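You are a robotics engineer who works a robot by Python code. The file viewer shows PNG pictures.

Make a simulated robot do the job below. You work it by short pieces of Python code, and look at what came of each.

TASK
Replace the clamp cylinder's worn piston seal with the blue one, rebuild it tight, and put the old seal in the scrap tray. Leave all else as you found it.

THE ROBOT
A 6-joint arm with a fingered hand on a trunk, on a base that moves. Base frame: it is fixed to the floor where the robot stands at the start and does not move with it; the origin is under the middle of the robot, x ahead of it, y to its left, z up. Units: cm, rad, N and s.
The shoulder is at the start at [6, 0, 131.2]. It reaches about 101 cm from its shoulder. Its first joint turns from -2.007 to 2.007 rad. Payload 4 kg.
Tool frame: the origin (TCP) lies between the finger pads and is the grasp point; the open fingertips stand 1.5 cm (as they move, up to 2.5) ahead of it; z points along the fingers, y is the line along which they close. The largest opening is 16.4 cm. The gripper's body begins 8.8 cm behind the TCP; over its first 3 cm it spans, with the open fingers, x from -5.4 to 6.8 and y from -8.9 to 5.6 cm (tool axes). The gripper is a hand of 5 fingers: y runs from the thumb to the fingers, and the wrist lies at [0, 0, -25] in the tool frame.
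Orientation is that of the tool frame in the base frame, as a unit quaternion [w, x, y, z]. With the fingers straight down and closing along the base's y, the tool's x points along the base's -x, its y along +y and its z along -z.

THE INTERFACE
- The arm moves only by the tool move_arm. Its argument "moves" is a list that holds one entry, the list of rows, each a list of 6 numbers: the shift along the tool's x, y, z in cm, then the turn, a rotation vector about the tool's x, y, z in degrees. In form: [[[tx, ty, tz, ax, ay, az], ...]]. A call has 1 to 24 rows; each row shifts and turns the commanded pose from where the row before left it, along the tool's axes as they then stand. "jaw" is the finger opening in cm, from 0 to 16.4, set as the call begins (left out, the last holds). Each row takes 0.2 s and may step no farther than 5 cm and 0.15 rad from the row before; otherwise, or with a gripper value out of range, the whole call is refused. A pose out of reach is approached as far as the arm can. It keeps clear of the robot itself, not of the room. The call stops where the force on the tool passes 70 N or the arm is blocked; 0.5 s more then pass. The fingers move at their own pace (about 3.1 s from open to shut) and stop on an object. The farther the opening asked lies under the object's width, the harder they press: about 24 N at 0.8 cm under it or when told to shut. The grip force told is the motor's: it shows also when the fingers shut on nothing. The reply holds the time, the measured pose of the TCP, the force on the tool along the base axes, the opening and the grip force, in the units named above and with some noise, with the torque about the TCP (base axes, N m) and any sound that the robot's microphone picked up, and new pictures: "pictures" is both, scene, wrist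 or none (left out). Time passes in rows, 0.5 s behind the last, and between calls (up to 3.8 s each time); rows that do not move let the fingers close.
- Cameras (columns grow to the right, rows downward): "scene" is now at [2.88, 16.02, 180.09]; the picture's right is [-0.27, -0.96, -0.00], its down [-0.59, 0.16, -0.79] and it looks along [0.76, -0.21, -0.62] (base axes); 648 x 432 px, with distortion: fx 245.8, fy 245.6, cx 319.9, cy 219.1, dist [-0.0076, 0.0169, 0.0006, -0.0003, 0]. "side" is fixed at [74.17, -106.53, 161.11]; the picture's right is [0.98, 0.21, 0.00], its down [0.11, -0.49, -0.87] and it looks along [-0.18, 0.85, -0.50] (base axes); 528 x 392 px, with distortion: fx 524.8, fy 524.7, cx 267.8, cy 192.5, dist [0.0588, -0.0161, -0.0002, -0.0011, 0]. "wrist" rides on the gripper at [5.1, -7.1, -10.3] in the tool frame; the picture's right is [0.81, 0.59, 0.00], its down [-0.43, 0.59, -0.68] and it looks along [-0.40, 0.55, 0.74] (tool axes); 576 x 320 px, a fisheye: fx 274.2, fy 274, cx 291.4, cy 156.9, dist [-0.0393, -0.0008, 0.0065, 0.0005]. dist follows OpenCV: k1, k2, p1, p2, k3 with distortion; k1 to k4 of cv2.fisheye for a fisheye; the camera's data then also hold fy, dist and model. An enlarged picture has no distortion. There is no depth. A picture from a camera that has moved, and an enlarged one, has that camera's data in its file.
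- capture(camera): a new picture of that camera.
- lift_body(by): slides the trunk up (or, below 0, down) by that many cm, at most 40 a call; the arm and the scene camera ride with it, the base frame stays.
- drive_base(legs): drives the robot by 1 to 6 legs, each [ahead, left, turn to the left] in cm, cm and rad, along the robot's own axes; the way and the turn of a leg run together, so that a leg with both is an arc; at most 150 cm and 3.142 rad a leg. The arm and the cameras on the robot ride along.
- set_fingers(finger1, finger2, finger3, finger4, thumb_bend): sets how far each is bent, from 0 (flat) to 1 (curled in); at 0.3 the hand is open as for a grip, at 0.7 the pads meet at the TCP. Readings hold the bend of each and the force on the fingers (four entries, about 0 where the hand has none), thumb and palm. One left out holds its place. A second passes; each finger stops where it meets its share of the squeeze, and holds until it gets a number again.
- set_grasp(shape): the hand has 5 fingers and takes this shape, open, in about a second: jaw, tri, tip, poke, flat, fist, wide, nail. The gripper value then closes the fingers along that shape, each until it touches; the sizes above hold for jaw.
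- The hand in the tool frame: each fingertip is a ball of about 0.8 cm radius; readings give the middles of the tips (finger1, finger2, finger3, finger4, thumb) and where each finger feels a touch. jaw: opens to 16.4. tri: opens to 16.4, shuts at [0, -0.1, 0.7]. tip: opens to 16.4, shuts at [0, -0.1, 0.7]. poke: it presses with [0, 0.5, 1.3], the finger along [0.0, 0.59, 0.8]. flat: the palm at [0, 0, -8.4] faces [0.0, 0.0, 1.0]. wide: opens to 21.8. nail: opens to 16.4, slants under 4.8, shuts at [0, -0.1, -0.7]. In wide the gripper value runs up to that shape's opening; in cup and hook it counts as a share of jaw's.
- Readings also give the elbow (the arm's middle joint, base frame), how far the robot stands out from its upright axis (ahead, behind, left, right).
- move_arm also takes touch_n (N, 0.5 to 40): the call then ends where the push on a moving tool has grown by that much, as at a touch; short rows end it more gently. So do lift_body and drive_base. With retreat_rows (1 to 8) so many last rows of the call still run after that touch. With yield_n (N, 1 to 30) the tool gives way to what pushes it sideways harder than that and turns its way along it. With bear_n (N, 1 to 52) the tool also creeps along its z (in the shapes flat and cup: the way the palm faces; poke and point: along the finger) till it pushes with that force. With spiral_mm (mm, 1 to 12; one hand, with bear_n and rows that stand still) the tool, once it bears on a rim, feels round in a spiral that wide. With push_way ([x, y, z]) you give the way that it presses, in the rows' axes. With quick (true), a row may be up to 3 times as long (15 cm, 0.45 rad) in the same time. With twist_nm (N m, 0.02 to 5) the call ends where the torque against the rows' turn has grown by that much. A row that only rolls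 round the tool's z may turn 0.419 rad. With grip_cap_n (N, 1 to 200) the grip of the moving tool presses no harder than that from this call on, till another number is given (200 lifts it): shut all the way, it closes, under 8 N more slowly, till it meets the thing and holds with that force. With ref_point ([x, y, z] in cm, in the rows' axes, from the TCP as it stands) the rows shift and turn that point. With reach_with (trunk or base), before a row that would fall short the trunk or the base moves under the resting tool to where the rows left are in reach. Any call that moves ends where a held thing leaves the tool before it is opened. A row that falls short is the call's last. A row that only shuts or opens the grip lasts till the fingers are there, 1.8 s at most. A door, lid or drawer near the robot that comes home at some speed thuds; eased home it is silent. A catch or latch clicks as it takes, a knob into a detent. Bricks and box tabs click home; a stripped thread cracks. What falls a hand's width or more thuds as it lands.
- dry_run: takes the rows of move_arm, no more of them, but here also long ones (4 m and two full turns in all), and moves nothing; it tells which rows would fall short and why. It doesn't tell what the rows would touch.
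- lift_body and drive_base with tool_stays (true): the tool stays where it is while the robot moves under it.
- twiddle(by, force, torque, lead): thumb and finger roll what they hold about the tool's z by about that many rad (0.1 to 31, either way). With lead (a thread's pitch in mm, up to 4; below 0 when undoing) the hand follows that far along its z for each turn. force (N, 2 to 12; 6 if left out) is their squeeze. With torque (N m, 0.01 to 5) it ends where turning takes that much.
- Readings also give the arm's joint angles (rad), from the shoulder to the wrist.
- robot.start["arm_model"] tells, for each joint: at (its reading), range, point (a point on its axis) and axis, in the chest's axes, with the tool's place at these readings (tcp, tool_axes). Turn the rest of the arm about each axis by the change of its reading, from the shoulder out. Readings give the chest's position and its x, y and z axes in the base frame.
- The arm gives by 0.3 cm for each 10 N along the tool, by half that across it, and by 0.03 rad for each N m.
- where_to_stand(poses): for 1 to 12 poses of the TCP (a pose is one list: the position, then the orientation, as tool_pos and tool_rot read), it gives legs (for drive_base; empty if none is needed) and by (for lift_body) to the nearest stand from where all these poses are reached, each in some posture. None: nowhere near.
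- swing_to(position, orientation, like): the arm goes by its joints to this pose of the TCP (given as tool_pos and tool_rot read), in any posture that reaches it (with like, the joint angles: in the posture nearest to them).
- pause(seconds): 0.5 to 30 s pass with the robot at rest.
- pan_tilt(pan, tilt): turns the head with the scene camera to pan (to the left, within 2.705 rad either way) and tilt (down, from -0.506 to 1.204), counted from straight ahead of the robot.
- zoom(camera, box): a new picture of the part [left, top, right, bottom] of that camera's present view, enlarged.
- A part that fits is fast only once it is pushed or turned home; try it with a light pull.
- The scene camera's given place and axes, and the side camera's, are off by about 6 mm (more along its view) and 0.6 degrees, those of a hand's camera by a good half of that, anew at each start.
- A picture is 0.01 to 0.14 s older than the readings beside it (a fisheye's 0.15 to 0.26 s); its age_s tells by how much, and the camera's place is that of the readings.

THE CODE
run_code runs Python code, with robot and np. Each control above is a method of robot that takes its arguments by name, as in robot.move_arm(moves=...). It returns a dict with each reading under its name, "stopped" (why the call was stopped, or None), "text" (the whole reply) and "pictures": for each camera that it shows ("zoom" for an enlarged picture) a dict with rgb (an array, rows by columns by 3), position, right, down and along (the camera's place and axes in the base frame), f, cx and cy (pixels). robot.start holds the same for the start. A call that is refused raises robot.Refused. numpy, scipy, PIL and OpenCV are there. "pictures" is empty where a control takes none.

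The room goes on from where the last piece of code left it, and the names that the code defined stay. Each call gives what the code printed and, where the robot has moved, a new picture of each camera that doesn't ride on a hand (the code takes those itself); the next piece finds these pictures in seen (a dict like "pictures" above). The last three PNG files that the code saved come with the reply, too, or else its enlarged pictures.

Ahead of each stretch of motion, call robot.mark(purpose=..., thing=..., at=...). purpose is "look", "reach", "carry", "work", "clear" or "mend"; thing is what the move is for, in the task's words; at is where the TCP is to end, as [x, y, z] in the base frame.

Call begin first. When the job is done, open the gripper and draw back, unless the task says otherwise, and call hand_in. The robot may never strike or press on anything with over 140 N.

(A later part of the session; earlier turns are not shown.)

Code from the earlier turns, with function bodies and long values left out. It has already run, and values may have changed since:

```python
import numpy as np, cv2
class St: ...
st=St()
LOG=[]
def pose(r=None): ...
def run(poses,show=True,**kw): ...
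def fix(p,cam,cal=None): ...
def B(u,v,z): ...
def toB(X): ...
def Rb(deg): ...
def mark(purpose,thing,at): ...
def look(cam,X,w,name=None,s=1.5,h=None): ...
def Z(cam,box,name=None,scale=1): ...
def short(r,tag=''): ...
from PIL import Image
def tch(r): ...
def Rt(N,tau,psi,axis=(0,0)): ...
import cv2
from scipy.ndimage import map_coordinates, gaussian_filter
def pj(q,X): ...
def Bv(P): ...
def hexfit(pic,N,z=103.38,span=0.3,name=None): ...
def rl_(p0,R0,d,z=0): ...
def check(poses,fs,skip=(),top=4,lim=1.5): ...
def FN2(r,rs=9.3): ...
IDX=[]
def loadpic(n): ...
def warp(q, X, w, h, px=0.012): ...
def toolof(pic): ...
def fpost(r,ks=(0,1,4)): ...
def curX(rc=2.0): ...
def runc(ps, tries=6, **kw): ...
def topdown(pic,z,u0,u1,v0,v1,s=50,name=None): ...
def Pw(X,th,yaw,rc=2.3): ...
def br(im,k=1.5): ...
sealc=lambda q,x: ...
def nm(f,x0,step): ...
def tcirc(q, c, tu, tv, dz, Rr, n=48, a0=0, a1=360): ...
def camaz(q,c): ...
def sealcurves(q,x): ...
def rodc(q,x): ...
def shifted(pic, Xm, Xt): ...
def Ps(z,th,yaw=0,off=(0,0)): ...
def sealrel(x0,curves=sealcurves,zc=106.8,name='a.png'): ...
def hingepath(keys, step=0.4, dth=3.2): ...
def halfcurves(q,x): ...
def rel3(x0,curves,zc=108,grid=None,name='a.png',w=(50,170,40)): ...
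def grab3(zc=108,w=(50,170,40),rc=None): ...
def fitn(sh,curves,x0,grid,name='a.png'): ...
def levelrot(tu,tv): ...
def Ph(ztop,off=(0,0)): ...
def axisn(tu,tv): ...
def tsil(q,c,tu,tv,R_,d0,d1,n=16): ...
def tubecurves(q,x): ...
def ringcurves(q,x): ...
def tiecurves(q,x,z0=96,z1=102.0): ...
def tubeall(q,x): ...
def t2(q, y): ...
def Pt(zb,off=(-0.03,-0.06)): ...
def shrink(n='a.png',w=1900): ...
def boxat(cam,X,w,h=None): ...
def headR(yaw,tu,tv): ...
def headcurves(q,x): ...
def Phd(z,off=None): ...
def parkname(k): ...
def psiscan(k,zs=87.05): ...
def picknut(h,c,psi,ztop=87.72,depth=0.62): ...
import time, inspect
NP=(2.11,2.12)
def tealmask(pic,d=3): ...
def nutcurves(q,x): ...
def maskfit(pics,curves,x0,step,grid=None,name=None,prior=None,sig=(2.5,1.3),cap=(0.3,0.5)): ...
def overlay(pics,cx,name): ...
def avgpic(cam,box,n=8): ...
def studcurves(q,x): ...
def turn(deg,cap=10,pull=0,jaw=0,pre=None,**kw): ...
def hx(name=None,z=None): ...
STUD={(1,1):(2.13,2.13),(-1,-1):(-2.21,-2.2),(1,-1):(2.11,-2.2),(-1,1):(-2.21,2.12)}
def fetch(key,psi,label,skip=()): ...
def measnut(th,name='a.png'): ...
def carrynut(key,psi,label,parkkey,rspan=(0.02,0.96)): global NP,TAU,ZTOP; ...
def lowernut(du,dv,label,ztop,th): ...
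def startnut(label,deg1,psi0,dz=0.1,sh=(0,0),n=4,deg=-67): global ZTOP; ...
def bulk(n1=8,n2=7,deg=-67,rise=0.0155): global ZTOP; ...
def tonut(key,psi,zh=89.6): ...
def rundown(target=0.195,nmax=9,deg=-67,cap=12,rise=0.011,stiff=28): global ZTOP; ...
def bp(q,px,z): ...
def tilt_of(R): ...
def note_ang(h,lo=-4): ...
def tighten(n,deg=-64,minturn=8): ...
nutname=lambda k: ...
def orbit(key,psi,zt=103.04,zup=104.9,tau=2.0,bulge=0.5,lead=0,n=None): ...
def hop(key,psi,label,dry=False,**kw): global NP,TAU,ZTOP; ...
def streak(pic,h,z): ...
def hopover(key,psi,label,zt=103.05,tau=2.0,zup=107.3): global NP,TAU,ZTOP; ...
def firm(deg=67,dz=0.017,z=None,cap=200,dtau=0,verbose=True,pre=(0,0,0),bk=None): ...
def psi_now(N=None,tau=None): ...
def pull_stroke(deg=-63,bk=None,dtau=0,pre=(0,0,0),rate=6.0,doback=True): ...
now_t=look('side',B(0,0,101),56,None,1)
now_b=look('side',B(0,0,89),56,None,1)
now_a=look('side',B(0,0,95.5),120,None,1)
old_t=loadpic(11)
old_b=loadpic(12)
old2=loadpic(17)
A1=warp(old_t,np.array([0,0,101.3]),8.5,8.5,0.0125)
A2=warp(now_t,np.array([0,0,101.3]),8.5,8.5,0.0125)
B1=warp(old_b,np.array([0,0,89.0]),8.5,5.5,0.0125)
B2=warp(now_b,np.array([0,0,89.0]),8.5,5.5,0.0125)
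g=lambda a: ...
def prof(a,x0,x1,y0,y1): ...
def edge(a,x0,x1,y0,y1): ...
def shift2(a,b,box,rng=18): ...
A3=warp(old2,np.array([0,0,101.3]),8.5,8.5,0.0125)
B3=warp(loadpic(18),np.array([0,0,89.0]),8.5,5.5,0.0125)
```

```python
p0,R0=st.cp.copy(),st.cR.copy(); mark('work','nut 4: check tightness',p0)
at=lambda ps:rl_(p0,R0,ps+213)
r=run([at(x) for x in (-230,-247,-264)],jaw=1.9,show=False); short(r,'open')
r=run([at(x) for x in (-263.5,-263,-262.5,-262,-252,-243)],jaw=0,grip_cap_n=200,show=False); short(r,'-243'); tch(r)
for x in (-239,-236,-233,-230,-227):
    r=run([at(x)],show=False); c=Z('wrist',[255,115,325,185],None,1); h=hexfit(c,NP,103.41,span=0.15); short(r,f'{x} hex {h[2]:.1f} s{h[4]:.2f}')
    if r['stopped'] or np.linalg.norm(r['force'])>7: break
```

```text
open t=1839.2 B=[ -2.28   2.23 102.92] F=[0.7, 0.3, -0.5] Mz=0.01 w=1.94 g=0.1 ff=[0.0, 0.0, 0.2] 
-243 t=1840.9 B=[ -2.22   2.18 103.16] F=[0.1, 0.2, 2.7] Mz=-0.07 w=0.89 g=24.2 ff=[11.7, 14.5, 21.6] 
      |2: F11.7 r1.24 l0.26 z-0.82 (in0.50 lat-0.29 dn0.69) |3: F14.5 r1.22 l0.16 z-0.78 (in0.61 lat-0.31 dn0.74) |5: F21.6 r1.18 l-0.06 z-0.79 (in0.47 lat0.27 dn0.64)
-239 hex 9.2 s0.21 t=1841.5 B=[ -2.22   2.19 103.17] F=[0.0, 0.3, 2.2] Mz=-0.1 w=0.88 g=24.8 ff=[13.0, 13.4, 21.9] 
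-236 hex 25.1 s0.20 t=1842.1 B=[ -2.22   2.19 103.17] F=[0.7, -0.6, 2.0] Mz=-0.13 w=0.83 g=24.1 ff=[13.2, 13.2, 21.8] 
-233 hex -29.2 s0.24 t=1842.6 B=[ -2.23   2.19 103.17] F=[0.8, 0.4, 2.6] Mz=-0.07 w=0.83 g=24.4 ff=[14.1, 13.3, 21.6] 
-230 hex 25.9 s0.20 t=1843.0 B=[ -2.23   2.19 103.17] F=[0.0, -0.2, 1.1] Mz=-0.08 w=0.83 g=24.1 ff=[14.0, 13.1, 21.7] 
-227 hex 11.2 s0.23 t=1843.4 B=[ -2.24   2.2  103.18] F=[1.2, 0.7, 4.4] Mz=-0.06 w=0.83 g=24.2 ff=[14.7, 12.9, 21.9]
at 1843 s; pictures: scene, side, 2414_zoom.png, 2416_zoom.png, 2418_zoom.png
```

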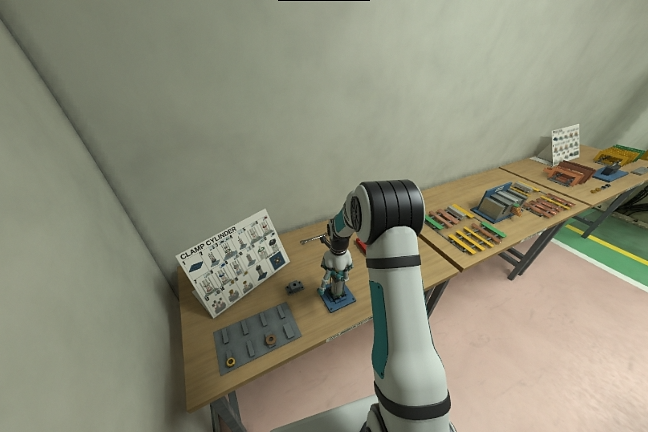

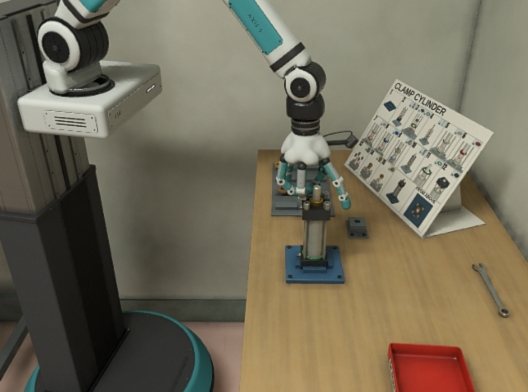

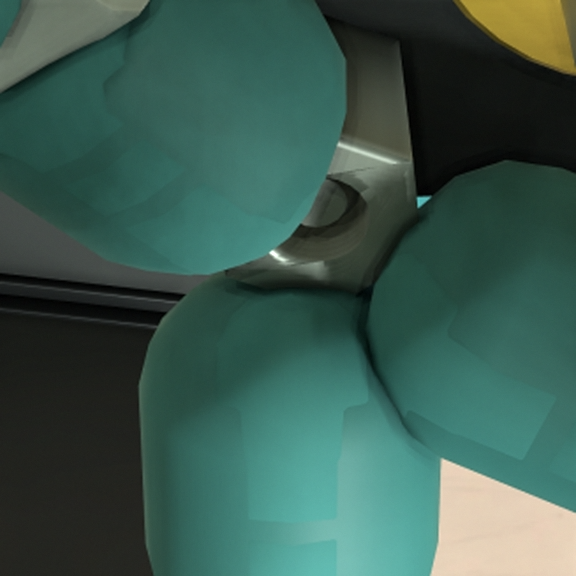

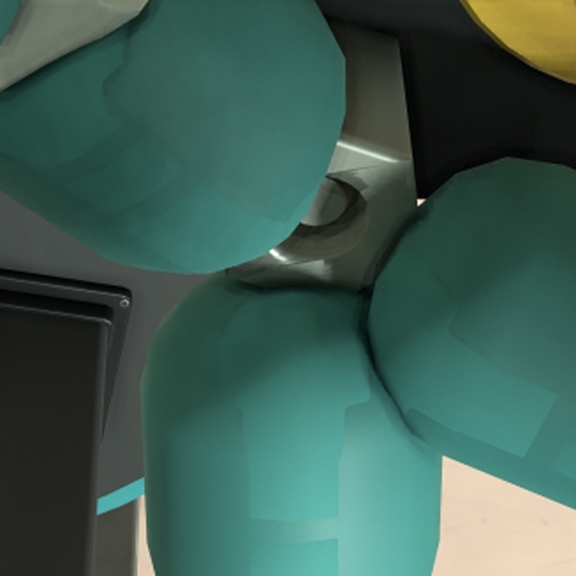

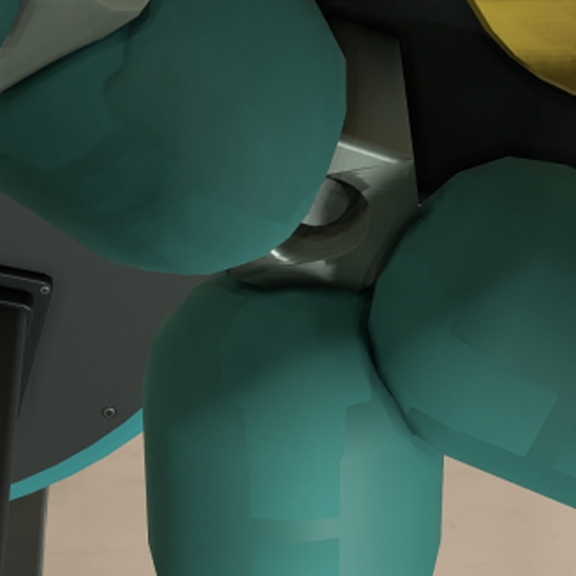

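```python
mark('work','nut 4: tighten',p0)
def relang(c=None):
    c=c or Z('wrist',[255,115,325,185],None,1); t=toB(toolof(c)[0])
    x,s=maskfit([c],lambda q,x:nutcurves(q,[x[0],x[1],103.41,x[2],0,0]),[t[0],t[1],st.a0],[0.04,0.04,3],[[-0.1,0,0.1]]*2+[[-12,-6,0,6]]); st.a0=x[2]; return x,s
st.a0=15; print(relang())
at=lambda ps,z=0:rl_(p0,R0,ps+213,z)
r=run([at(-235,-0.05),at(-241,-0.1)],show=False); short(r,'-241'); print(relang())
for x in (-245,-249,-253,-257,-261,-265):
    r=run([at(x,-0.12)],show=False); short(r,f'{x}'); tch(r); print('     ',relang())
    if r['stopped'] or np.linalg.norm(r['force'])>8: break
```

```text
(array([-2.136,  2.239, 16.378]), np.float64(0.25))
-241 t=1844.2 B=[ -2.12   2.41 103.06] F=[-0.9, 3.4, 5.3] Mz=0.05 w=0.89 g=24.4 ff=[17.0, 10.7, 23.5] 
(array([-2.075,  2.182, 10.917]), np.float64(0.259))
-245 t=1844.9 B=[ -2.13   2.38 103.06] F=[-2.6, 2.7, 5.1] Mz=0.03 w=0.88 g=24.4 ff=[18.4, 10.4, 23.3] 
      |2: F18.4 r1.45 l-0.17 z-0.76 (in0.61 lat-0.22 dn0.55) |3: F10.4 r1.08 l-0.37 z-0.78 (in0.58 lat-0.16 dn0.62) |5: F23.3 r1.25 l-0.02 z-0.78 (in0.52 lat0.44 dn0.68)
      (array([-1.894,  2.252, -2.023]), np.float64(0.234))
-249 t=1845.8 B=[ -2.21   2.3  103.2 ] F=[-1.1, 1.9, 5.6] Mz=0.08 w=0.88 g=23.7 ff=[16.3, 11.1, 23.2] 
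      |2: F16.3 r1.45 l-0.17 z-0.76 (in0.51 lat-0.22 dn0.56) |3: F11.1 r1.08 l-0.37 z-0.78 (in0.46 lat-0.06 dn0.57) |5: F23.2 r1.25 l-0.02 z-0.78 (in0.56 lat0.32 dn0.71)
      (array([-2.07 ,  2.082, 11.86 ]), np.float64(0.26))
-253 t=1846.4 B=[ -2.22   2.32 103.2 ] F=[0.9, 1.5, 5.5] Mz=0.08 w=0.88 g=23.9 ff=[16.2, 11.3, 23.2] 
      |2: F16.2 r1.40 l-0.40 z-0.80 (in0.57 lat0.08 dn0.56) |3: F11.3 r1.08 l-0.37 z-0.78 (in0.56 lat0.12 dn0.40) |5: F23.2 r1.25 l-0.02 z-0.78 (in0.52 lat0.24 dn0.73)
      (array([-1.877,  2.097,  2.534]), np.float64(0.211))
-257 t=1847.0 B=[ -2.22   2.29 103.21] F=[1.5, 1.9, 4.3] Mz=0.17 w=0.85 g=24.3 ff=[14.6, 13.0, 25.1] 
      |2: F14.6 r1.40 l-0.40 z-0.80 (in0.68 lat0.02 dn0.61) |3: F13.0 r1.08 l-0.37 z-0.78 (in0.49 lat0.33 dn0.60) |5: F25.1 r1.25 l-0.02 z-0.78 (in0.57 lat0.28 dn0.63)
      (array([-2.057,  2.113, 10.629]), np.float64(0.255))
-261 t=1847.6 B=[ -2.21   2.27 103.23] F=[1.1, 1.9, 4.5] Mz=0.13 w=0.88 g=23.9 ff=[14.2, 13.6, 24.7] 
      |2: F14.2 r1.25 l-0.22 z-0.85 (in0.47 lat-0.15 dn0.62) |3: F13.6 r1.07 l-0.30 z-0.76 (in0.36 lat0.39 dn0.68) |5: F24.7 r1.25 l-0.02 z-0.78 (in0.57 lat0.14 dn0.65)
      (array([-2.136,  2.07 ,  8.576]), np.float64(0.18))
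-265 t=1848.3 B=[ -2.04   2.22 103.1 ] F=[-1.1, -0.5, 6.9] Mz=0.11 w=0.87 g=24.0 ff=[14.9, 17.0, 24.6] 
      |2: F14.9 r1.29 l-0.04 z-0.88 (in0.55 lat-0.13 dn0.72) |3: F17.0 r1.14 l-0.21 z-0.82 (in0.51 lat0.22 dn0.74) |5: F24.6 r1.25 l-0.02 z-0.78 (in0.57 lat0.14 dn0.73)
      (array([-1.834,  2.169, 13.036]), np.float64(0.191))
at 1848 s; pictures: scene, side, 2430_zoom.png, 2432_zoom.png, 2434_zoom.png
```

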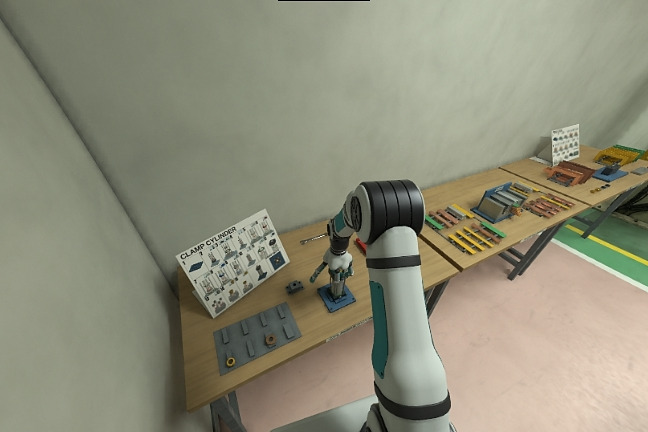

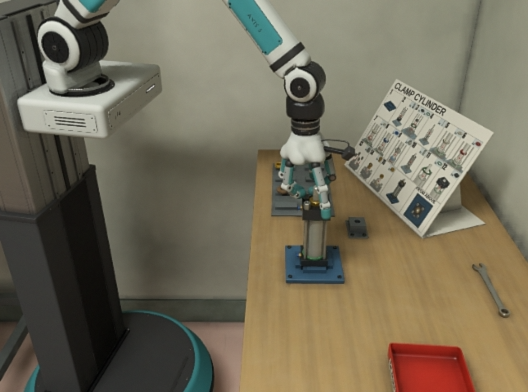

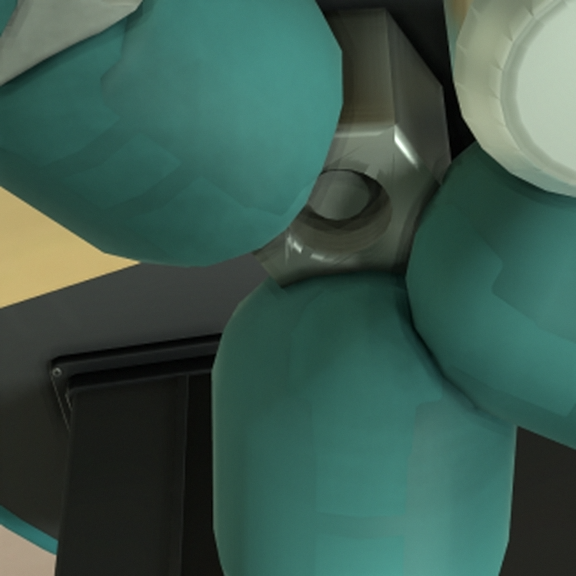

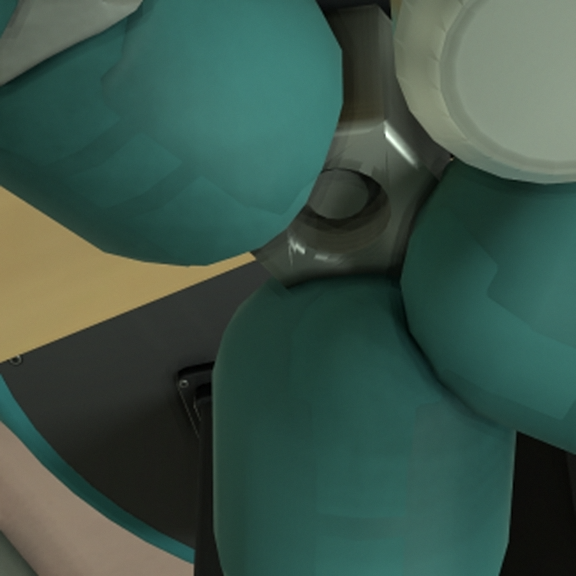

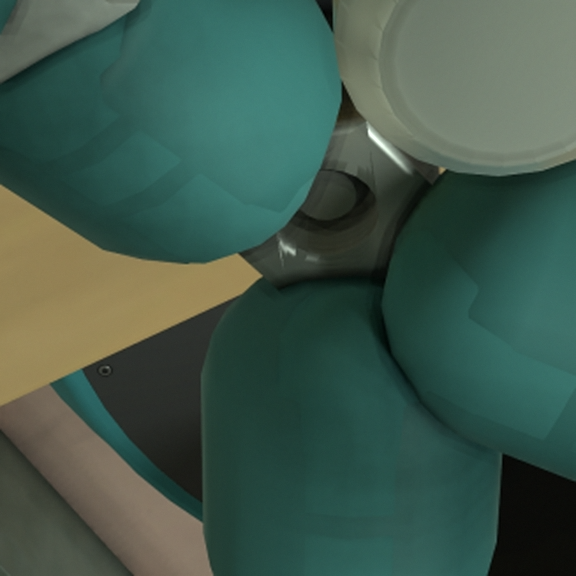

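```python
for r in LOG:
    if 'tool_pos' not in r or not (436<r['time_s']<457 or 560<r['time_s']<672 or 690<r['time_s']<701 or 721<r['time_s']<737): continue
    if r['grasp_force']<20: continue
    p,R=pose(r); t=toB(p); M=Rb(0).T@R
    if abs(r['moment'][2])<0.155: continue
    print('%.0f'%r['time_s'],t.round(2),'psi%.0f t%.0f'%(-np.degrees(np.arctan2(M[1,0],M[0,0])),tilt_of(R)),'M',r['moment'][2],'F',r['force']); tch(r)
```

```text
0.71) |5: F20.3 r1.18 l0.01 z-0.83 (in0.46 lat-0.05 dn0.55)
451 [ -2.09  -2.06 102.65] psi-107 t15 M -0.18 F [-0.8, -2.7, 0.8]
      |2: F14.7 r1.30 l0.34 z-0.81 (in0.50 lat-0.21 dn0.19) |3: F12.1 r1.25 l0.18 z-0.68 (in0.53 lat-0.15 dn0.51) |5: F20.5 r1.18 l0.01 z-0.83 (in0.43 lat-0.08 dn0.67)
562 [  2.3   -2.09 102.6 ] psi-46 t15 M -0.16 F [1.4, 1.6, 0.0]
      |2: F14.5 r1.28 l0.28 z-0.68 (in0.62 lat-0.32 dn0.45) |3: F13.9 r1.12 l0.35 z-0.75 (in0.47 lat-0.27 dn0.75) |5: F19.1 r1.35 l0.00 z-0.82 (in0.56 lat0.02 dn0.31)
584 [  2.22  -1.9  102.61] psi-46 t15 M -0.16 F [0.8, -0.3, 0.1]
      |2: F12.8 r1.18 l0.13 z-0.81 (in0.52 lat-0.03 dn0.75) |3: F12.6 r1.24 l0.15 z-0.78 (in0.52 lat-0.05 dn0.68) |5: F20.3 r1.19 l0.01 z-0.64 (in0.37 lat-0.43 dn0.63)
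584 [  2.18  -1.9  102.64] psi-41 t15 M -0.19 F [-1.0, -1.7, 0.8]
      |2: F12.0 r1.11 l0.24 z-0.72 (in0.52 lat-0.00 dn0.44) |3: F15.0 r1.26 l0.07 z-0.73 (in0.54 lat-0.03 dn0.75) |5: F23.8 r1.19 l0.01 z-0.64 (in0.39 lat-0.33 dn0.68)
585 [  2.13  -1.9  102.71] psi-38 t15 M -0.18 F [-0.4, -2.1, -0.5]
      |2: F13.8 r1.19 l0.11 z-0.66 (in0.55 lat0.06 dn0.38) |3: F13.2 r1.26 l0.07 z-0.73 (in0.56 lat0.01 dn0.70) |5: F22.7 r1.19 l0.01 z-0.64 (in0.35 lat-0.27 dn0.60)
593 [  2.21  -1.96 102.53] psi-47 t15 M -0.16 F [2.0, -0.2, 0.0]
      |2: F13.9 r1.20 l0.29 z-0.56 (in0.51 lat-0.23 dn0.21) |3: F13.7 r1.14 l0.22 z-0.80 (in0.41 lat-0.23 dn0.61) |5: F20.3 r1.21 l-0.04 z-0.78 (in0.63 lat-0.02 dn0.17)
593 [  2.17  -1.97 102.54] psi-44 t15 M -0.2 F [2.5, 0.2, 0.6]
      |2: F14.8 r1.20 l0.29 z-0.56 (in0.51 lat-0.22 dn0.23) |3: F14.5 r1.14 l0.22 z-0.80 (in0.45 lat-0.16 dn0.71) |5: F21.2 r1.21 l-0.04 z-0.78 (in0.48 lat-0.15 dn0.22)
594 [  2.21  -1.97 102.54] psi-41 t15 M -0.21 F [3.1, -1.2, 0.3]
      |2: F16.9 r1.20 l0.29 z-0.56 (in0.46 lat-0.25 dn0.14) |3: F14.7 r1.29 l0.14 z-0.81 (in0.59 lat-0.18 dn0.62) |5: F22.7 r1.33 l0.05 z-0.72 (in0.42 lat-0.18 dn0.34)
594 [  2.2   -1.98 102.56] psi-34 t15 M -0.23 F [2.3, -2.2, -0.1]
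      |2: F19.9 r1.20 l0.29 z-0.56 (in0.47 lat-0.29 dn0.01) |3: F13.0 r1.13 l0.06 z-0.69 (in0.44 lat-0.16 dn0.36) |5: F22.8 r1.33 l0.05 z-0.72 (in0.53 lat-0.14 dn0.50)
602 [  2.32  -1.94 102.58] psi-45 t15 M -0.18 F [1.0, 1.3, -0.6]
      |2: F14.0 r1.14 l0.23 z-0.75 (in0.56 lat-0.20 dn0.53) |3: F12.5 r1.15 l0.27 z-0.83 (in0.50 lat-0.25 dn0.66) |5: F19.7 r1.29 l-0.07 z-0.88 (in0.53 lat-0.01 dn0.40)
603 [  2.22  -1.95 102.5 ] psi-40 t15 M -0.2 F [1.5, 1.2, 0.4]
      |2: F15.4 r1.24 l0.34 z-0.76 (in0.51 lat-0.34 dn0.51) |3: F13.9 r1.25 l0.12 z-0.78 (in0.64 lat-0.14 dn0.65) |5: F20.9 r1.29 l-0.07 z-0.88 (in0.46 lat-0.17 dn0.56)
603 [  2.23  -1.95 102.5 ] psi-37 t15 M -0.2 F [2.5, 0.0, 1.0]
      |2: F17.1 r1.16 l0.32 z-0.82 (in0.49 lat-0.27 dn0.47) |3: F13.0 r1.25 l0.12 z-0.78 (in0.61 lat-0.11 dn0.56) |5: F22.7 r1.29 l-0.07 z-0.88 (in0.53 lat-0.13 dn0.46)
604 [  2.25  -1.96 102.5 ] psi-36 t15 M -0.21 F [2.8, -1.1, 0.8]
      |2: F18.8 r1.14 l0.25 z-0.73 (in0.42 lat-0.31 dn0.22) |3: F13.1 r1.25 l0.12 z-0.78 (in0.66 lat-0.08 dn0.60) |5: F23.1 r1.29 l-0.07 z-0.88 (in0.45 lat-0.01 dn0.44)
605 [  2.21  -2.   102.54] psi-33 t15 M -0.18 F [2.7, -1.1, 0.1]
      |2: F21.0 r1.22 l0.17 z-0.74 (in0.40 lat-0.20 dn0.10) |3: F10.1 r1.04 l-0.13 z-0.76 (in0.54 lat-0.06 dn0.50) |5: F23.5 r1.33 l-0.05 z-0.76 (in0.43 lat0.05 dn0.51)
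618 [  2.22  -2.05 102.69] psi-38 t15 M -0.21 F [2.3, -0.9, 0.1]
      |2: F15.7 r1.16 l0.34 z-0.68 (in0.44 lat-0.35 dn0.48) |3: F14.0 r1.15 l0.45 z-0.86 (in0.51 lat-0.42 dn0.70) |5: F20.4 r1.34 l-0.03 z-0.81 (in0.56 lat-0.18 dn0.37)
642 [  2.28  -1.95 102.75] psi-47 t15 M -0.17 F [-2.3, 0.3, 3.1]
      |2: F6.0 r0.68 l0.02 z-0.96 (in0.51 lat0.43 dn0.69) |3: F22.2 r1.52 l0.56 z-0.63 (in0.42 lat0.15 dn0.74) |5: F28.0 r0.98 l0.03 z-0.55 (in0.36 lat-0.44 dn0.64)
649 [  2.3   -2.09 102.6 ] psi-40 t15 M -0.16 F [1.6, -2.0, -0.5]
      |2: F12.7 r1.29 l0.30 z-0.85 (in0.53 lat-0.29 dn0.49) |3: F14.1 r1.24 l0.37 z-0.78 (in0.49 lat-0.41 dn0.82) |5: F17.9 r1.17 l0.00 z-0.74 (in0.40 lat0.01 dn0.24)
650 [  2.29  -2.09 102.61] psi-38 t15 M -0.16 F [2.0, -0.8, 0.0]
      |2: F15.1 r1.29 l0.30 z-0.85 (in0.52 lat-0.24 dn0.51) |3: F13.9 r1.17 l0.10 z-0.80 (in0.53 lat-0.17 dn0.77) |5: F21.2 r1.17 l0.00 z-0.74 (in0.45 lat-0.21 dn0.30)
652 [  2.26  -2.11 102.63] psi-37 t15 M -0.23 F [2.9, -1.4, 0.8]
      |2: F18.4 r1.36 l0.21 z-0.69 (in0.44 lat-0.27 dn0.13) |3: F13.1 r1.21 l-0.11 z-0.82 (in0.54 lat-0.10 dn0.65) |5: F23.1 r1.17 l0.00 z-0.74 (in0.51 lat-0.10 dn0.38)
653 [  2.29  -2.09 102.64] psi-35 t15 M -0.19 F [2.4, -1.5, 0.2]
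      |2: F19.1 r1.36 l0.11 z-0.69 (in0.60 lat-0.18 dn0.15) |3: F12.4 r1.16 l0.03 z-0.77 (in0.52 lat-0.18 dn0.54) |5: F23.8 r1.17 l0.00 z-0.74 (in0.45 lat0.03 dn0.56)
654 [  2.26  -2.11 102.75] psi-33 t15 M -0.17 F [1.3, -2.3, 3.5]
      |2: F13.6 r1.04 l-1.00 z-0.94 (in0.43 lat0.33 dn0.59) |3: F15.9 r1.24 l-0.22 z-0.68 (in0.61 lat0.20 dn0.57) |5: F17.1 r1.17 l0.00 z-0.74 (in0.45 lat-0.20 dn0.33)
660 [  2.25  -1.94 102.74] psi-32 t15 M -0.18 F [2.1, 0.2, -0.6]
      |2: F13.1 r1.21 l0.39 z-0.72 (in0.57 lat-0.34 dn0.50) |3: F14.2 r1.33 l0.28 z-0.82 (in0.63 lat-0.30 dn0.80) |5: F20.2 r1.19 l-0.03 z-0.71 (in0.44 lat-0.28 dn0.53)
661 [  2.22  -1.94 102.74] psi-29 t15 M -0.19 F [1.8, -2.0, -0.2]
      |2: F14.2 r1.21 l0.39 z-0.72 (in0.49 lat-0.23 dn0.43) |3: F13.6 r1.20 l0.17 z-0.81 (in0.53 lat-0.16 dn0.67) |5: F22.6 r1.16 l-0.03 z-0.83 (in0.41 lat-0.36 dn0.72)
662 [  2.21  -1.97 102.74] psi-26 t15 M -0.19 F [2.7, -2.9, 2.0]
      |2: F15.9 r1.27 l0.28 z-0.67 (in0.44 lat-0.32 dn0.30) |3: F13.5 r1.22 l-0.05 z-0.77 (in0.53 lat-0.11 dn0.68) |5: F23.4 r1.16 l-0.03 z-0.83 (in0.36 lat-0.25 dn0.77)
663 [  2.23  -2.03 102.57] psi-23 t15 M -0.24 F [1.0, -2.1, -0.3]
      |2: F17.8 r1.31 l0.20 z-0.67 (in0.42 lat-0.18 dn0.13) |3: F11.5 r1.17 l-0.09 z-0.79 (in0.57 lat-0.18 dn0.54) |5: F24.2 r1.16 l-0.03 z-0.83 (in0.49 lat-0.16 dn0.74)
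669 [  2.23  -2.06 102.54] psi-21 t15 M -0.21 F [1.5, -2.7, -0.1]
      |2: F13.2 r1.27 l0.51 z-0.79 (in0.59 lat-0.31 dn0.40) |3: F12.0 r1.22 l0.50 z-0.76 (in0.60 lat-0.40 dn0.69) |5: F19.1 r1.13 l0.02 z-0.80 (in0.42 lat-0.36 dn0.66)
670 [  2.29  -2.01 102.6 ] psi-18 t15 M -0.2 F [2.2, -1.7, -0.3]
      |2: F16.6 r1.31 l0.34 z-0.79 (in0.55 lat-0.29 dn0.32) |3: F13.4 r1.17 l0.14 z-0.74 (in0.53 lat-0.25 dn0.60) |5: F23.1 r1.09 l0.02 z-0.73 (in0.33 lat-0.21 dn0.58)
671 [  2.27  -2.1  102.82] psi-14 t15 M -0.23 F [2.6, -2.1, -0.6]
      |2: F19.4 r1.32 l0.17 z-0.69 (in0.41 lat-0.15 dn0.19) |3: F11.2 r1.13 l0.12 z-0.85 (in0.52 lat-0.28 dn0.57) |5: F24.1 r1.23 l-0.03 z-0.69 (in0.42 lat0.09 dn0.55)
693 [ -2.21   2.01 102.71] psi124 t15 M -0.16 F [-1.7, 0.4, 0.1]
      |2: F13.1 r1.31 l0.31 z-0.81 (in0.54 lat-0.29 dn0.29) |3: F14.3 r1.28 l0.25 z-0.86 (in0.47 lat-0.22 dn0.87) |5: F21.2 r1.18 l-0.05 z-0.84 (in0.48 lat-0.09 dn0.11)
694 [ -2.22   2.03 102.72] psi128 t15 M -0.2 F [-1.1, 0.4, -0.1]
      |2: F14.2 r1.31 l0.31 z-0.81 (in0.50 lat-0.24 dn0.28) |3: F14.6 r1.28 l0.25 z-0.86 (in0.52 lat-0.22 dn0.75) |5: F22.3 r1.25 l0.00 z-0.72 (in0.57 lat-0.05 dn0.11)
696 [ -2.21   2.05 102.74] psi133 t15 M -0.18 F [-1.6, -1.4, 0.6]
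      |2: F16.0 r1.31 l0.31 z-0.81 (in0.56 lat-0.13 dn0.12) |3: F14.8 r1.28 l0.03 z-0.80 (in0.45 lat0.11 dn0.55) |5: F22.8 r1.25 l0.00 z-0.72 (in0.53 lat-0.03 dn0.22)
725 [  2.31  -2.02 102.69] psi-74 t15 M -0.18 F [2.9, -2.6, 2.8]
      |2: F14.2 r1.13 l0.15 z-0.70 (in0.48 lat-0.04 dn0.32) |3: F16.2 r1.31 l0.24 z-0.66 (in0.54 lat-0.20 dn0.62) |5: F23.1 r1.31 l-0.01 z-0.77 (in0.57 lat0.01 dn0.02)
734 [  2.31  -1.91 102.56] psi-76 t15 M -0.16 F [-1.1, -1.4, -0.2]
      |2: F11.6 r1.21 l0.26 z-0.81 (in0.55 lat-0.16 dn0.32) |3: F13.9 r1.20 l0.23 z-0.78 (in0.49 lat-0.19 dn0.62) |5: F21.5 r1.30 l-0.04 z-0.71 (in0.46 lat-0.07 dn-0.01)
735 [  2.31  -1.91 102.56] psi-72 t15 M -0.17 F [-1.0, -1.3, 0.1]
      |2: F12.0 r1.21 l0.26 z-0.81 (in0.58 lat-0.16 dn0.22) |3: F14.9 r1.32 l0.10 z-0.78 (in0.60 lat0.00 dn0.69) |5: F22.8 r1.30 l-0.04 z-0.71 (in0.53 lat-0.02 dn-0.07)
at 1848 s; pictures: none, as the robot has not moved
```

```python
def hexsdf(P):
    # P (...,2) in nut frame; flats' normals at 0,60,..; returns distance and normal
    a=np.arctan2(P[...,1],P[...,0]); k=np.round(a/(np.pi/3))*(np.pi/3); c,s=np.cos(k),np.sin(k)
    x=P[...,0]*c+P[...,1]*s; y=-P[...,0]*s+P[...,1]*c; yy=np.clip(y,-0.35,0.35); dx=x-0.61; dy=y-yy; d=np.hypot(dx,dy)
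    nx,ny=dx/d,dy/d; return d-0.04,np.stack([nx*c-ny*s,nx*s+ny*c],-1)
def sim2d(off,ph0,mu=0.45,w=0.25,rho=0.65,kl=23.,kr=22.,sweep=70,steps=700,inner=12,kc=110.,Hs=(22,13.5,13.5),sg=1):
    # off (M,2): nut centre in the hand frame (x toward the f2/f3 gap); ph0 (M,): degrees before the thumb meets a flat
    M=len(ph0); az=np.radians([180,36,-36]); er=np.c_[np.cos(az),np.sin(az)]; el=np.c_[-er[:,1],er[:,0]]; ws=np.linspace(-w,w,5)
    r=np.full((M,3),2.2); l=np.zeros((M,3)); hx_=np.zeros((M,2)); S=np.zeros((M,3,5)); KL=np.array([400,kl,kl]); H0=np.array(Hs,float); Pprev=None; out=[]; r0=None
    for it in range(-120,steps):
        th=np.radians(-ph0+max(it,0)*sweep/steps)*sg; c,s=np.cos(th),np.sin(th)
        rot=lambda V_,c=c,s=s:np.stack([V_[...,0]*c.reshape(-1,*[1]*(V_.ndim-2))-V_[...,1]*s.reshape(-1,*[1]*(V_.ndim-2)),V_[...,0]*s.reshape(-1,*[1]*(V_.ndim-2))+V_[...,1]*c.reshape(-1,*[1]*(V_.ndim-2))],-1)
        ER=rot(np.broadcast_to(er,(M,3,2))); EL=rot(np.broadcast_to(el,(M,3,2))); O=rot(-off)
        if it==-60: r0=r.copy()
        for j in range(inner):
            Cn=(O+hx_)[:,None]+r[...,None]*ER+l[...,None]*EL; P=Cn[:,:,None]+ws[None,None,:,None]*EL[:,:,None]
            d,n=hexsdf(P); N=kc/2.5*np.maximum(rho-d,0); t=np.stack([-n[...,1],n[...,0]],-1)
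            if Pprev is not None: S=S+kc/2.5*(((P-Pprev)*t).sum(-1)+(rho*(th-thp))[:,None,None]*-1)
            Pprev=P; thp=th; S=np.clip(S,-mu*N,mu*N); Fv=N[...,None]*n-S[...,None]*t; F=Fv.sum(2)
            dv=Cn[:,1]-Cn[:,2]; dd=np.linalg.norm(dv,axis=1); ff=(60*np.maximum(1.6-dd,0)/dd)[:,None]*dv; Ft=F.copy(); Ft[:,1]+=ff; Ft[:,2]-=ff
            if it<-60: H=np.full((M,3),0.6)
            else: e=kr*(r-r0); H=H0*min(1,(it+61)/40)+e-e.mean(1,keepdims=True)
            r=r+0.002*((Ft*ER).sum(-1)-H)*(2.0 if it<-60 else 1); r=np.maximum(r,0.5); l=l+np.array([0.0012,0.002,0.002])*((Ft*EL).sum(-1)-KL*l); hx_=hx_+0.001*(F.sum(1)-50*hx_)
        if it>=0 and it%10==0:
            Q=P-rho*n; T=-sg*(Q[...,0]*Fv[...,1]-Q[...,1]*Fv[...,0]).sum((1,2))/100; out.append(np.c_[T,np.linalg.norm(F.sum(1),axis=1),l[:,1:],np.linalg.norm(F,axis=2),r])
    return np.array(out)
t0=time.time()
for w,rho,mu in ((0.0,0.7,0.5),(0.25,0.68,0.4),(0.4,0.62,0.35)):
    o=sim2d(np.zeros((2,2)),np.array([25.,50.]),mu=mu,w=w,rho=rho)
    print(w,rho,mu,time.time()-t0)
    for i in range(0,70,5): print('  past %4.0f'%(i-25),o[i,0].round(2),'| %4.0f'%(i-50),o[i,1,:4].round(2))
```

```text
0.0 0.7 0.5 0.7361996173858643
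  past  -25 [ 0.    0.38  0.02 -0.01 21.47 12.31 12.37  1.35  1.31  1.29] |  -50 [-0.    0.55  0.   -0.01]
  past  -20 [ 0.04  1.32 -0.05 -0.08 21.75 12.53 12.64  1.34  1.31  1.3 ] |  -45 [ 0.05  1.3  -0.07 -0.08]
  past  -15 [ 0.04  1.13 -0.1  -0.13 21.75 13.19 12.81  1.33  1.32  1.29] |  -40 [ 0.09  2.64 -0.15 -0.15]
  past  -10 [ 0.06  1.31 -0.15 -0.18 21.84 13.89 13.27  1.31  1.32  1.27] |  -35 [ 0.11  3.89 -0.2  -0.21]
  past   -5 [ 0.09  1.53 -0.2  -0.24 22.35 14.54 13.99  1.3   1.32  1.27] |  -30 [ 0.13  5.2  -0.25 -0.27]
  past    0 [ 0.12  1.64 -0.25 -0.29 23.17 15.19 14.88  1.29  1.31  1.26] |  -25 [ 0.09  2.14 -0.25 -0.27]
  past    5 [ 0.16  1.65 -0.31 -0.35 24.33 15.84 15.96  1.28  1.3   1.26] |  -20 [ 0.02  3.36 -0.23 -0.25]
  past   10 [ 0.19  1.7  -0.37 -0.4  25.9  16.35 16.95  1.28  1.29  1.27] |  -15 [ 0.04  4.2  -0.27 -0.29]
  past   15 [ 0.22  1.94 -0.43 -0.46 27.97 16.83 17.88  1.28  1.27  1.27] |  -10 [ 0.07  3.99 -0.32 -0.34]
  past   20 [ 0.23  3.01 -0.45 -0.53 29.97 16.72 19.11  1.28  1.25  1.28] |   -5 [ 0.11  3.73 -0.38 -0.39]
  past   25 [ 0.2   3.53 -0.28 -0.57 28.38 14.92 19.74  1.27  1.26  1.31] |    0 [ 0.15  3.42 -0.44 -0.44]
  past   30 [ 0.09  4.36 -0.23 -0.5  22.78 15.79 17.31  1.3   1.34  1.23] |    5 [ 0.19  2.98 -0.5  -0.49]
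  past   35 [ 0.03  8.01 -0.22 -0.49 21.27 16.7  16.42  1.28  1.36  1.16] |   10 [ 0.23  2.47 -0.57 -0.55]
  past   40 [ 0.02  9.21 -0.25 -0.52 21.08 17.36 16.62  1.24  1.35  1.11] |   15 [ 0.27  2.05 -0.64 -0.61]
0.25 0.68 0.4 1.4908430576324463
  past  -25 [ 0.    0.4   0.03 -0.02 21.38 11.69 12.25  1.31  1.3   1.27] |  -50 [ 0.    0.49  0.01 -0.01]
  past  -20 [ 0.03  0.98 -0.04 -0.08 21.54 11.99 12.46  1.3   1.29  1.27] |  -45 [ 0.04  1.19 -0.05 -0.08]
  past  -15 [ 0.06  1.52 -0.09 -0.14 21.99 12.51 12.9   1.29  1.29  1.27] |  -40 [ 0.07  2.31 -0.1  -0.14]
  past  -10 [ 0.07  1.01 -0.13 -0.18 21.77 13.2  13.02  1.28  1.3   1.26] |  -35 [ 0.09  3.24 -0.15 -0.2 ]
  past   -5 [ 0.08  1.31 -0.17 -0.22 21.83 13.83 13.45  1.27  1.31  1.25] |  -30 [ 0.09  2.25 -0.18 -0.23]
  past    0 [ 0.11  1.38 -0.21 -0.26 22.4  14.3  14.13  1.26  1.3   1.25] |  -25 [ 0.07  1.02 -0.2  -0.25]
  past    5 [ 0.14  1.22 -0.25 -0.31 23.28 14.78 15.19  1.26  1.29  1.25] |  -20 [ 0.06  2.15 -0.22 -0.27]
  past   10 [ 0.15  0.94 -0.27 -0.34 23.93 15.13 16.39  1.26  1.29  1.26] |  -15 [ 0.06  3.59 -0.24 -0.29]
  past   15 [ 0.14  0.49 -0.26 -0.37 23.95 15.05 16.72  1.26  1.29  1.26] |  -10 [ 0.08  4.32 -0.28 -0.33]
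  past   20 [ 0.12  1.71 -0.27 -0.38 23.53 15.17 16.59  1.28  1.29  1.25] |   -5 [ 0.12  4.22 -0.32 -0.37]
  past   25 [ 0.09  0.96 -0.23 -0.31 23.44 14.09 15.55  1.29  1.27  1.28] |    0 [ 0.15  3.81 -0.37 -0.41]
  past   30 [ 0.07  2.59 -0.25 -0.31 22.94 14.21 14.75  1.29  1.28  1.25] |    5 [ 0.19  3.65 -0.42 -0.46]
  past   35 [ 0.05  4.52 -0.26 -0.33 22.41 14.6  14.15  1.28  1.28  1.21] |   10 [ 0.2   4.18 -0.46 -0.49]
  past   40 [ 0.04  6.41 -0.28 -0.35 21.96 15.05 13.63  1.26  1.29  1.16] |   15 [ 0.19  5.47 -0.48 -0.51]
0.4 0.62 0.35 2.2382500171661377
  past  -25 [ 0.    0.1   0.06 -0.05 21.16 11.17 12.02  1.2   1.23  1.22] |  -50 [ 0.    0.18  0.04 -0.04]
  past  -20 [ 0.04  0.86  0.   -0.11 21.35 11.45 12.26  1.19  1.23  1.22] |  -45 [ 0.03  1.13 -0.01 -0.1 ]
  past  -15 [ 0.06  1.38 -0.04 -0.17 21.78 11.9  12.75  1.19  1.23  1.22] |  -40 [ 0.05  1.98 -0.04 -0.15]
  past  -10 [ 0.08  1.28 -0.08 -0.21 22.1  12.41 13.3   1.18  1.23  1.22] |  -35 [ 0.07  2.22 -0.08 -0.19]
  past   -5 [ 0.09  0.27 -0.11 -0.24 21.99 12.95 13.61  1.18  1.24  1.21] |  -30 [ 0.08  1.68 -0.1  -0.23]
  past    0 [ 0.1   0.27 -0.14 -0.27 22.16 13.35 14.21  1.18  1.24  1.21] |  -25 [ 0.09  1.21 -0.14 -0.26]
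  past    5 [ 0.11  0.8  -0.16 -0.3  22.25 13.75 14.85  1.17  1.24  1.2 ] |  -20 [ 0.09  1.19 -0.17 -0.29]
  past   10 [ 0.11  1.12 -0.17 -0.31 22.33 13.8  15.16  1.18  1.24  1.21] |  -15 [ 0.09  1.75 -0.2  -0.32]
  past   15 [ 0.09  0.42 -0.13 -0.28 22.33 13.06 14.65  1.18  1.23  1.22] |  -10 [ 0.1   2.73 -0.23 -0.34]
  past   20 [ 0.09  1.16 -0.14 -0.29 22.25 13.16 14.49  1.18  1.23  1.21] |   -5 [ 0.12  3.19 -0.25 -0.37]
  past   25 [ 0.08  1.41 -0.15 -0.29 22.3  13.13 14.26  1.18  1.23  1.2 ] |    0 [ 0.12  3.34 -0.25 -0.39]
  past   30 [ 0.09  1.86 -0.17 -0.31 22.45 13.29 14.08  1.18  1.23  1.19] |    5 [ 0.14  3.09 -0.25 -0.41]
  past   35 [ 0.09  2.35 -0.2  -0.33 22.58 13.6  13.88  1.18  1.23  1.17] |   10 [ 0.1   0.68 -0.15 -0.28]
  past   40 [ 0.08  3.25 -0.22 -0.35 22.38 14.07 13.7   1.17  1.24  1.14] |   15 [ 0.1   1.   -0.14 -0.27]
at 1848 s; pictures: none, as the robot has not moved
```

```python
import itertools
dxs=np.arange(-0.45,0.76,0.15); dys=np.arange(-0.6,0.61,0.15); phs=np.array([5,15,25,35,45,55.])
G=np.array(list(itertools.product(dxs,dys,phs))); RES={}
t0=time.time()
for par in ((0.25,0.68,0.4),(0.1,0.7,0.42),(0.35,0.65,0.45)):
    o=sim2d(G[:,:2],G[:,2],mu=par[2],w=par[0],rho=par[1],sweep=62,steps=620); RES[par]=o
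    okm=np.maximum.accumulate(o[...,1],0)<5.0; Tm=np.where(okm,o[...,0],0).max(0).reshape(len(dxs),len(dys),len(phs))
    print(par,time.time()-t0); print('dy   ',dys.round(2))
    for i,dx in enumerate(dxs): print('dx %.2f'%dx,' '.join('%.2f@%02d'%(Tm[i,j].max(),phs[Tm[i,j].argmax()]) for j in range(len(dys))))
```

```text
(0.25, 0.68, 0.4) 9.34731388092041
dy    [-0.6  -0.45 -0.3  -0.15  0.    0.15  0.3   0.45  0.6 ]
dx -0.45 0.08@25 0.08@25 0.00@05 0.01@05 0.02@05 0.03@55 0.00@05 0.00@45 0.00@05
dx -0.30 0.14@35 0.16@45 0.14@45 0.12@35 0.17@35 0.18@35 0.16@25 0.14@15 0.09@05
dx -0.15 0.13@35 0.16@35 0.16@45 0.14@45 0.19@45 0.18@35 0.15@35 0.12@05 0.08@05
dx -0.00 0.15@35 0.17@35 0.17@45 0.14@45 0.19@45 0.18@45 0.15@35 0.12@15 0.09@15
dx 0.15 0.12@45 0.16@35 0.17@45 0.16@45 0.18@45 0.17@45 0.15@45 0.12@35 0.09@15
dx 0.30 0.10@25 0.14@45 0.15@45 0.20@35 0.17@35 0.16@45 0.15@45 0.12@35 0.11@35
dx 0.45 0.12@25 0.10@25 0.17@25 0.22@35 0.19@35 0.15@55 0.14@45 0.11@35 0.15@25
dx 0.60 0.13@25 0.13@25 0.18@25 0.16@15 0.15@55 0.14@55 0.13@45 0.16@45 0.15@35
dx 0.75 0.10@15 0.15@35 0.20@35 0.20@25 0.18@15 0.14@55 0.12@45 0.11@35 0.10@25
(0.1, 0.7, 0.42) 17.16155219078064
dy    [-0.6  -0.45 -0.3  -0.15  0.    0.15  0.3   0.45  0.6 ]
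dx -0.45 0.00@05 0.08@25 0.01@15 0.08@15 0.15@15 0.08@55 0.02@45 0.00@05 0.00@05
dx -0.30 0.13@45 0.17@35 0.16@35 0.17@35 0.23@35 0.21@25 0.18@25 0.11@05 0.06@25
dx -0.15 0.10@45 0.16@35 0.17@35 0.18@35 0.24@45 0.20@35 0.16@15 0.11@15 0.05@15
dx -0.00 0.12@45 0.17@35 0.18@35 0.20@35 0.24@45 0.20@45 0.16@15 0.12@15 0.06@15
dx 0.15 0.09@35 0.13@35 0.17@35 0.24@35 0.23@45 0.20@45 0.16@35 0.12@15 0.08@35
dx 0.30 0.09@25 0.09@45 0.15@15 0.23@35 0.19@25 0.19@45 0.16@35 0.14@35 0.12@25
dx 0.45 0.10@25 0.11@15 0.16@15 0.17@15 0.16@55 0.18@45 0.15@35 0.17@35 0.14@25
dx 0.60 0.12@25 0.10@15 0.15@15 0.16@15 0.19@55 0.16@45 0.18@45 0.18@35 0.15@25
dx 0.75 0.10@15 0.11@15 0.15@15 0.21@25 0.20@55 0.16@55 0.17@45 0.16@45 0.11@25
(0.35, 0.65, 0.45) 25.59190034866333
dy    [-0.6  -0.45 -0.3  -0.15  0.    0.15  0.3   0.45  0.6 ]
dx -0.45 0.07@25 0.00@05 0.00@05 0.00@05 0.00@05 0.00@05 0.00@05 0.00@05 0.00@05
dx -0.30 0.16@45 0.16@45 0.13@45 0.13@25 0.16@35 0.17@35 0.17@35 0.15@25 0.11@05
dx -0.15 0.15@35 0.16@45 0.15@45 0.14@25 0.19@55 0.18@45 0.16@35 0.13@25 0.10@15
dx -0.00 0.16@45 0.18@45 0.16@45 0.15@25 0.19@55 0.18@45 0.17@45 0.13@35 0.11@15
dx 0.15 0.15@35 0.18@45 0.16@45 0.16@45 0.17@45 0.17@55 0.16@45 0.14@35 0.11@25
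dx 0.30 0.14@45 0.17@45 0.17@55 0.17@45 0.17@45 0.16@55 0.15@45 0.14@45 0.11@35
dx 0.45 0.12@35 0.16@45 0.16@55 0.19@35 0.16@35 0.15@25 0.15@55 0.13@45 0.14@45
dx 0.60 0.13@35 0.13@35 0.17@25 0.19@25 0.18@35 0.15@35 0.13@55 0.13@45 0.14@45
dx 0.75 0.10@25 0.14@35 0.18@35 0.18@35 0.16@35 0.14@25 0.11@35 0.09@35 0.04@05
at 1848 s; pictures: none, as the robot has not moved
```

```python
def Pt(key,psi,tau=15.,z=102.62,rad=0.05,tan=0.08):
    o=np.array(key)/np.sqrt(2); t=np.array([o[1],-o[0]]); N=np.array(STUD[key])+rad*o+tan*t
    return B(N[0],N[1],z),Rt(key,tau,psi)
key=(1,-1); skip=(nutname(key),'tie%+d%+d'%key)
for tau,z in ((15,102.62),(20,102.55)):
    print('tau',tau)
    for d in (45,40,35,30,20,0,-20,-30,-40,-45,-50,-55,-60):
        print('  %4d'%d,end=' '); check([Pt(key,-207+d,tau,z)],FN2(1.75 if d>0 else 1.25),skip=skip,top=4,lim=0.5)
print(robot.start['arm_model'] if isinstance(robot.start['arm_model'],str) else [j['range'] for j in robot.start['arm_model']['joints']] if 'joints' in robot.start['arm_model'] else robot.start['arm_model'])
```

```text
tau 15
    45   clear: [('rod', -0.29, 'f5', 0), ('bush', 0.09, 'f5', 0), ('head', 0.4, 'f2', 0), ('nut+1+1', 0.4, 'f5', 0)]
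    40   clear: [('rod', -0.03, 'f5', 0), ('bush', 0.13, 'f5', 0), ('nut+1+1', 0.23, 'f5', 0), ('head', 0.4, 'f2', 0)]
    35   clear: [('nut+1+1', 0.12, 'f5', 0), ('bush', 0.18, 'f5', 0), ('rod', 0.22, 'f5', 0), ('head', 0.42, 'f2', 0)]
    30   clear: [('nut+1+1', 0.04, 'f5', 0), ('bush', 0.24, 'f5', 0), ('head', 0.44, 'f2', 0), ('rod', 0.46, 'f5', 0)]
    20   clear: [('nut+1+1', 0.01, 'f5', 0), ('bush', 0.42, 'f5', 0), ('tie+1+1', 0.47, 'f5', 0)]
     0   clear: [('head', 0.47, 'f2', 0)]
   -20   clear: [('nut-1-1', 0.15, 'f3', 0)]
   -30   clear: [('nut-1-1', 0.09, 'f3', 0), ('bush', 0.39, 'f3', 0)]
   -40   clear: [('nut-1-1', 0.23, 'f3', 0), ('bush', 0.24, 'f3', 0), ('rod', 0.41, 'f3', 0), ('head', 0.48, 'f5', 0)]
   -45   clear: [('rod', 0.16, 'f3', 0), ('bush', 0.19, 'f3', 0), ('nut-1-1', 0.37, 'f3', 0), ('head', 0.47, 'f5', 0)]
   -50   clear: [('rod', -0.09, 'f3', 0), ('bush', 0.15, 'f3', 0), ('head', 0.45, 'f5', 0)]
   -55   clear: [('rod', -0.37, 'f3', 0), ('bush', 0.13, 'f3', 0), ('head', 0.44, 'f5', 0)]
   -60   clear: [('rod', -0.64, 'f3', 0), ('bush', 0.11, 'f3', 0), ('head', 0.42, 'f5', 0)]
tau 20
    45   clear: [('rod', -0.22, 'f5', 0), ('bush', 0.17, 'f5', 0), ('head', 0.25, 'f2', 0)]
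    40   clear: [('rod', 0.05, 'f5', 0), ('bush', 0.2, 'f5', 0), ('head', 0.26, 'f2', 0), ('nut+1+1', 0.4, 'f5', 0)]
    35   clear: [('bush', 0.25, 'f5', 0), ('head', 0.27, 'f2', 0), ('nut+1+1', 0.29, 'f5', 0), ('rod', 0.31, 'f5', 0)]
    30   clear: [('nut+1+1', 0.2, 'f5', 0), ('head', 0.3, 'f2', 0), ('bush', 0.32, 'f5', 0)]
    20   clear: [('nut+1+1', 0.16, 'f5', 0), ('head', 0.4, 'f2', 0), ('bush', 0.49, 'f5', 0)]
     0   clear: [('head', 0.35, 'f2', 0)]
   -20   clear: [('nut-1-1', 0.3, 'f3', 0), ('head', 0.44, 'f2', 0)]
   -30   clear: [('nut-1-1', 0.25, 'f3', 0), ('head', 0.41, 'f5', 0), ('bush', 0.45, 'f3', 0)]
   -40   clear: [('bush', 0.32, 'f3', 0), ('head', 0.37, 'f5', 0), ('nut-1-1', 0.39, 'f3', 0), ('rod', 0.48, 'f3', 0)]
   -45   clear: [('rod', 0.24, 'f3', 0), ('bush', 0.27, 'f3', 0), ('head', 0.35, 'f5', 0)]
   -50   clear: [('rod', -0.03, 'f3', 0), ('bush', 0.23, 'f3', 0), ('head', 0.34, 'f5', 0)]
   -55   clear: [('rod', -0.31, 'f3', 0), ('bush', 0.2, 'f3', 0), ('head', 0.32, 'f5', 0)]
   -60   clear: [('rod', -0.58, 'f3', 0), ('bush', 0.18, 'f3', 0), ('head', 0.3, 'f5', 0)]
{'at': [0.95452, 0.40003, 0.0, 2.09387, -0.00017, 0.64769, -2.52532], 'range': [[-1.95477, 1.95477], [-0.31416, 2.70526], [0.0, 0.0], [0.03491, 2.56563], [-2.86234, 2.86234], [-1.41372, 1.41372], [-3.00197, 3.00197]], 'point': [[5.92, 0.06, -9.96], [5.92, 0.07, 0.04], [8.29, -3.29, 9.79], [15.91, -14.05, 31.02], [22.22, -22.96, 23.07], [31.82, -36.51, 1.16], [31.83, -36.51, -5.84]], 'axis': [[0.0006, -0.0005, -1.0], [0.8161, 0.578, 0.0002], [0.0, 0.0, 0.0], [0.8161, 0.578, 0.0002], [0.3492, -0.4928, -0.797], [0.816, 0.5781, 0.0001], [0.0005, -0.0005, -1.0]], 'slides': [False, False, False, False, False, False, False], 'tcp': [31.84, -36.52, -23.84], 'tool_axes': [[-1.0, -0.0001,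 -0.0005], [-0.0001, 1.0, -0.0005], [0.0005, -0.0005, -1.0]]}
at 1848 s; pictures: none, as the robot has not moved
```

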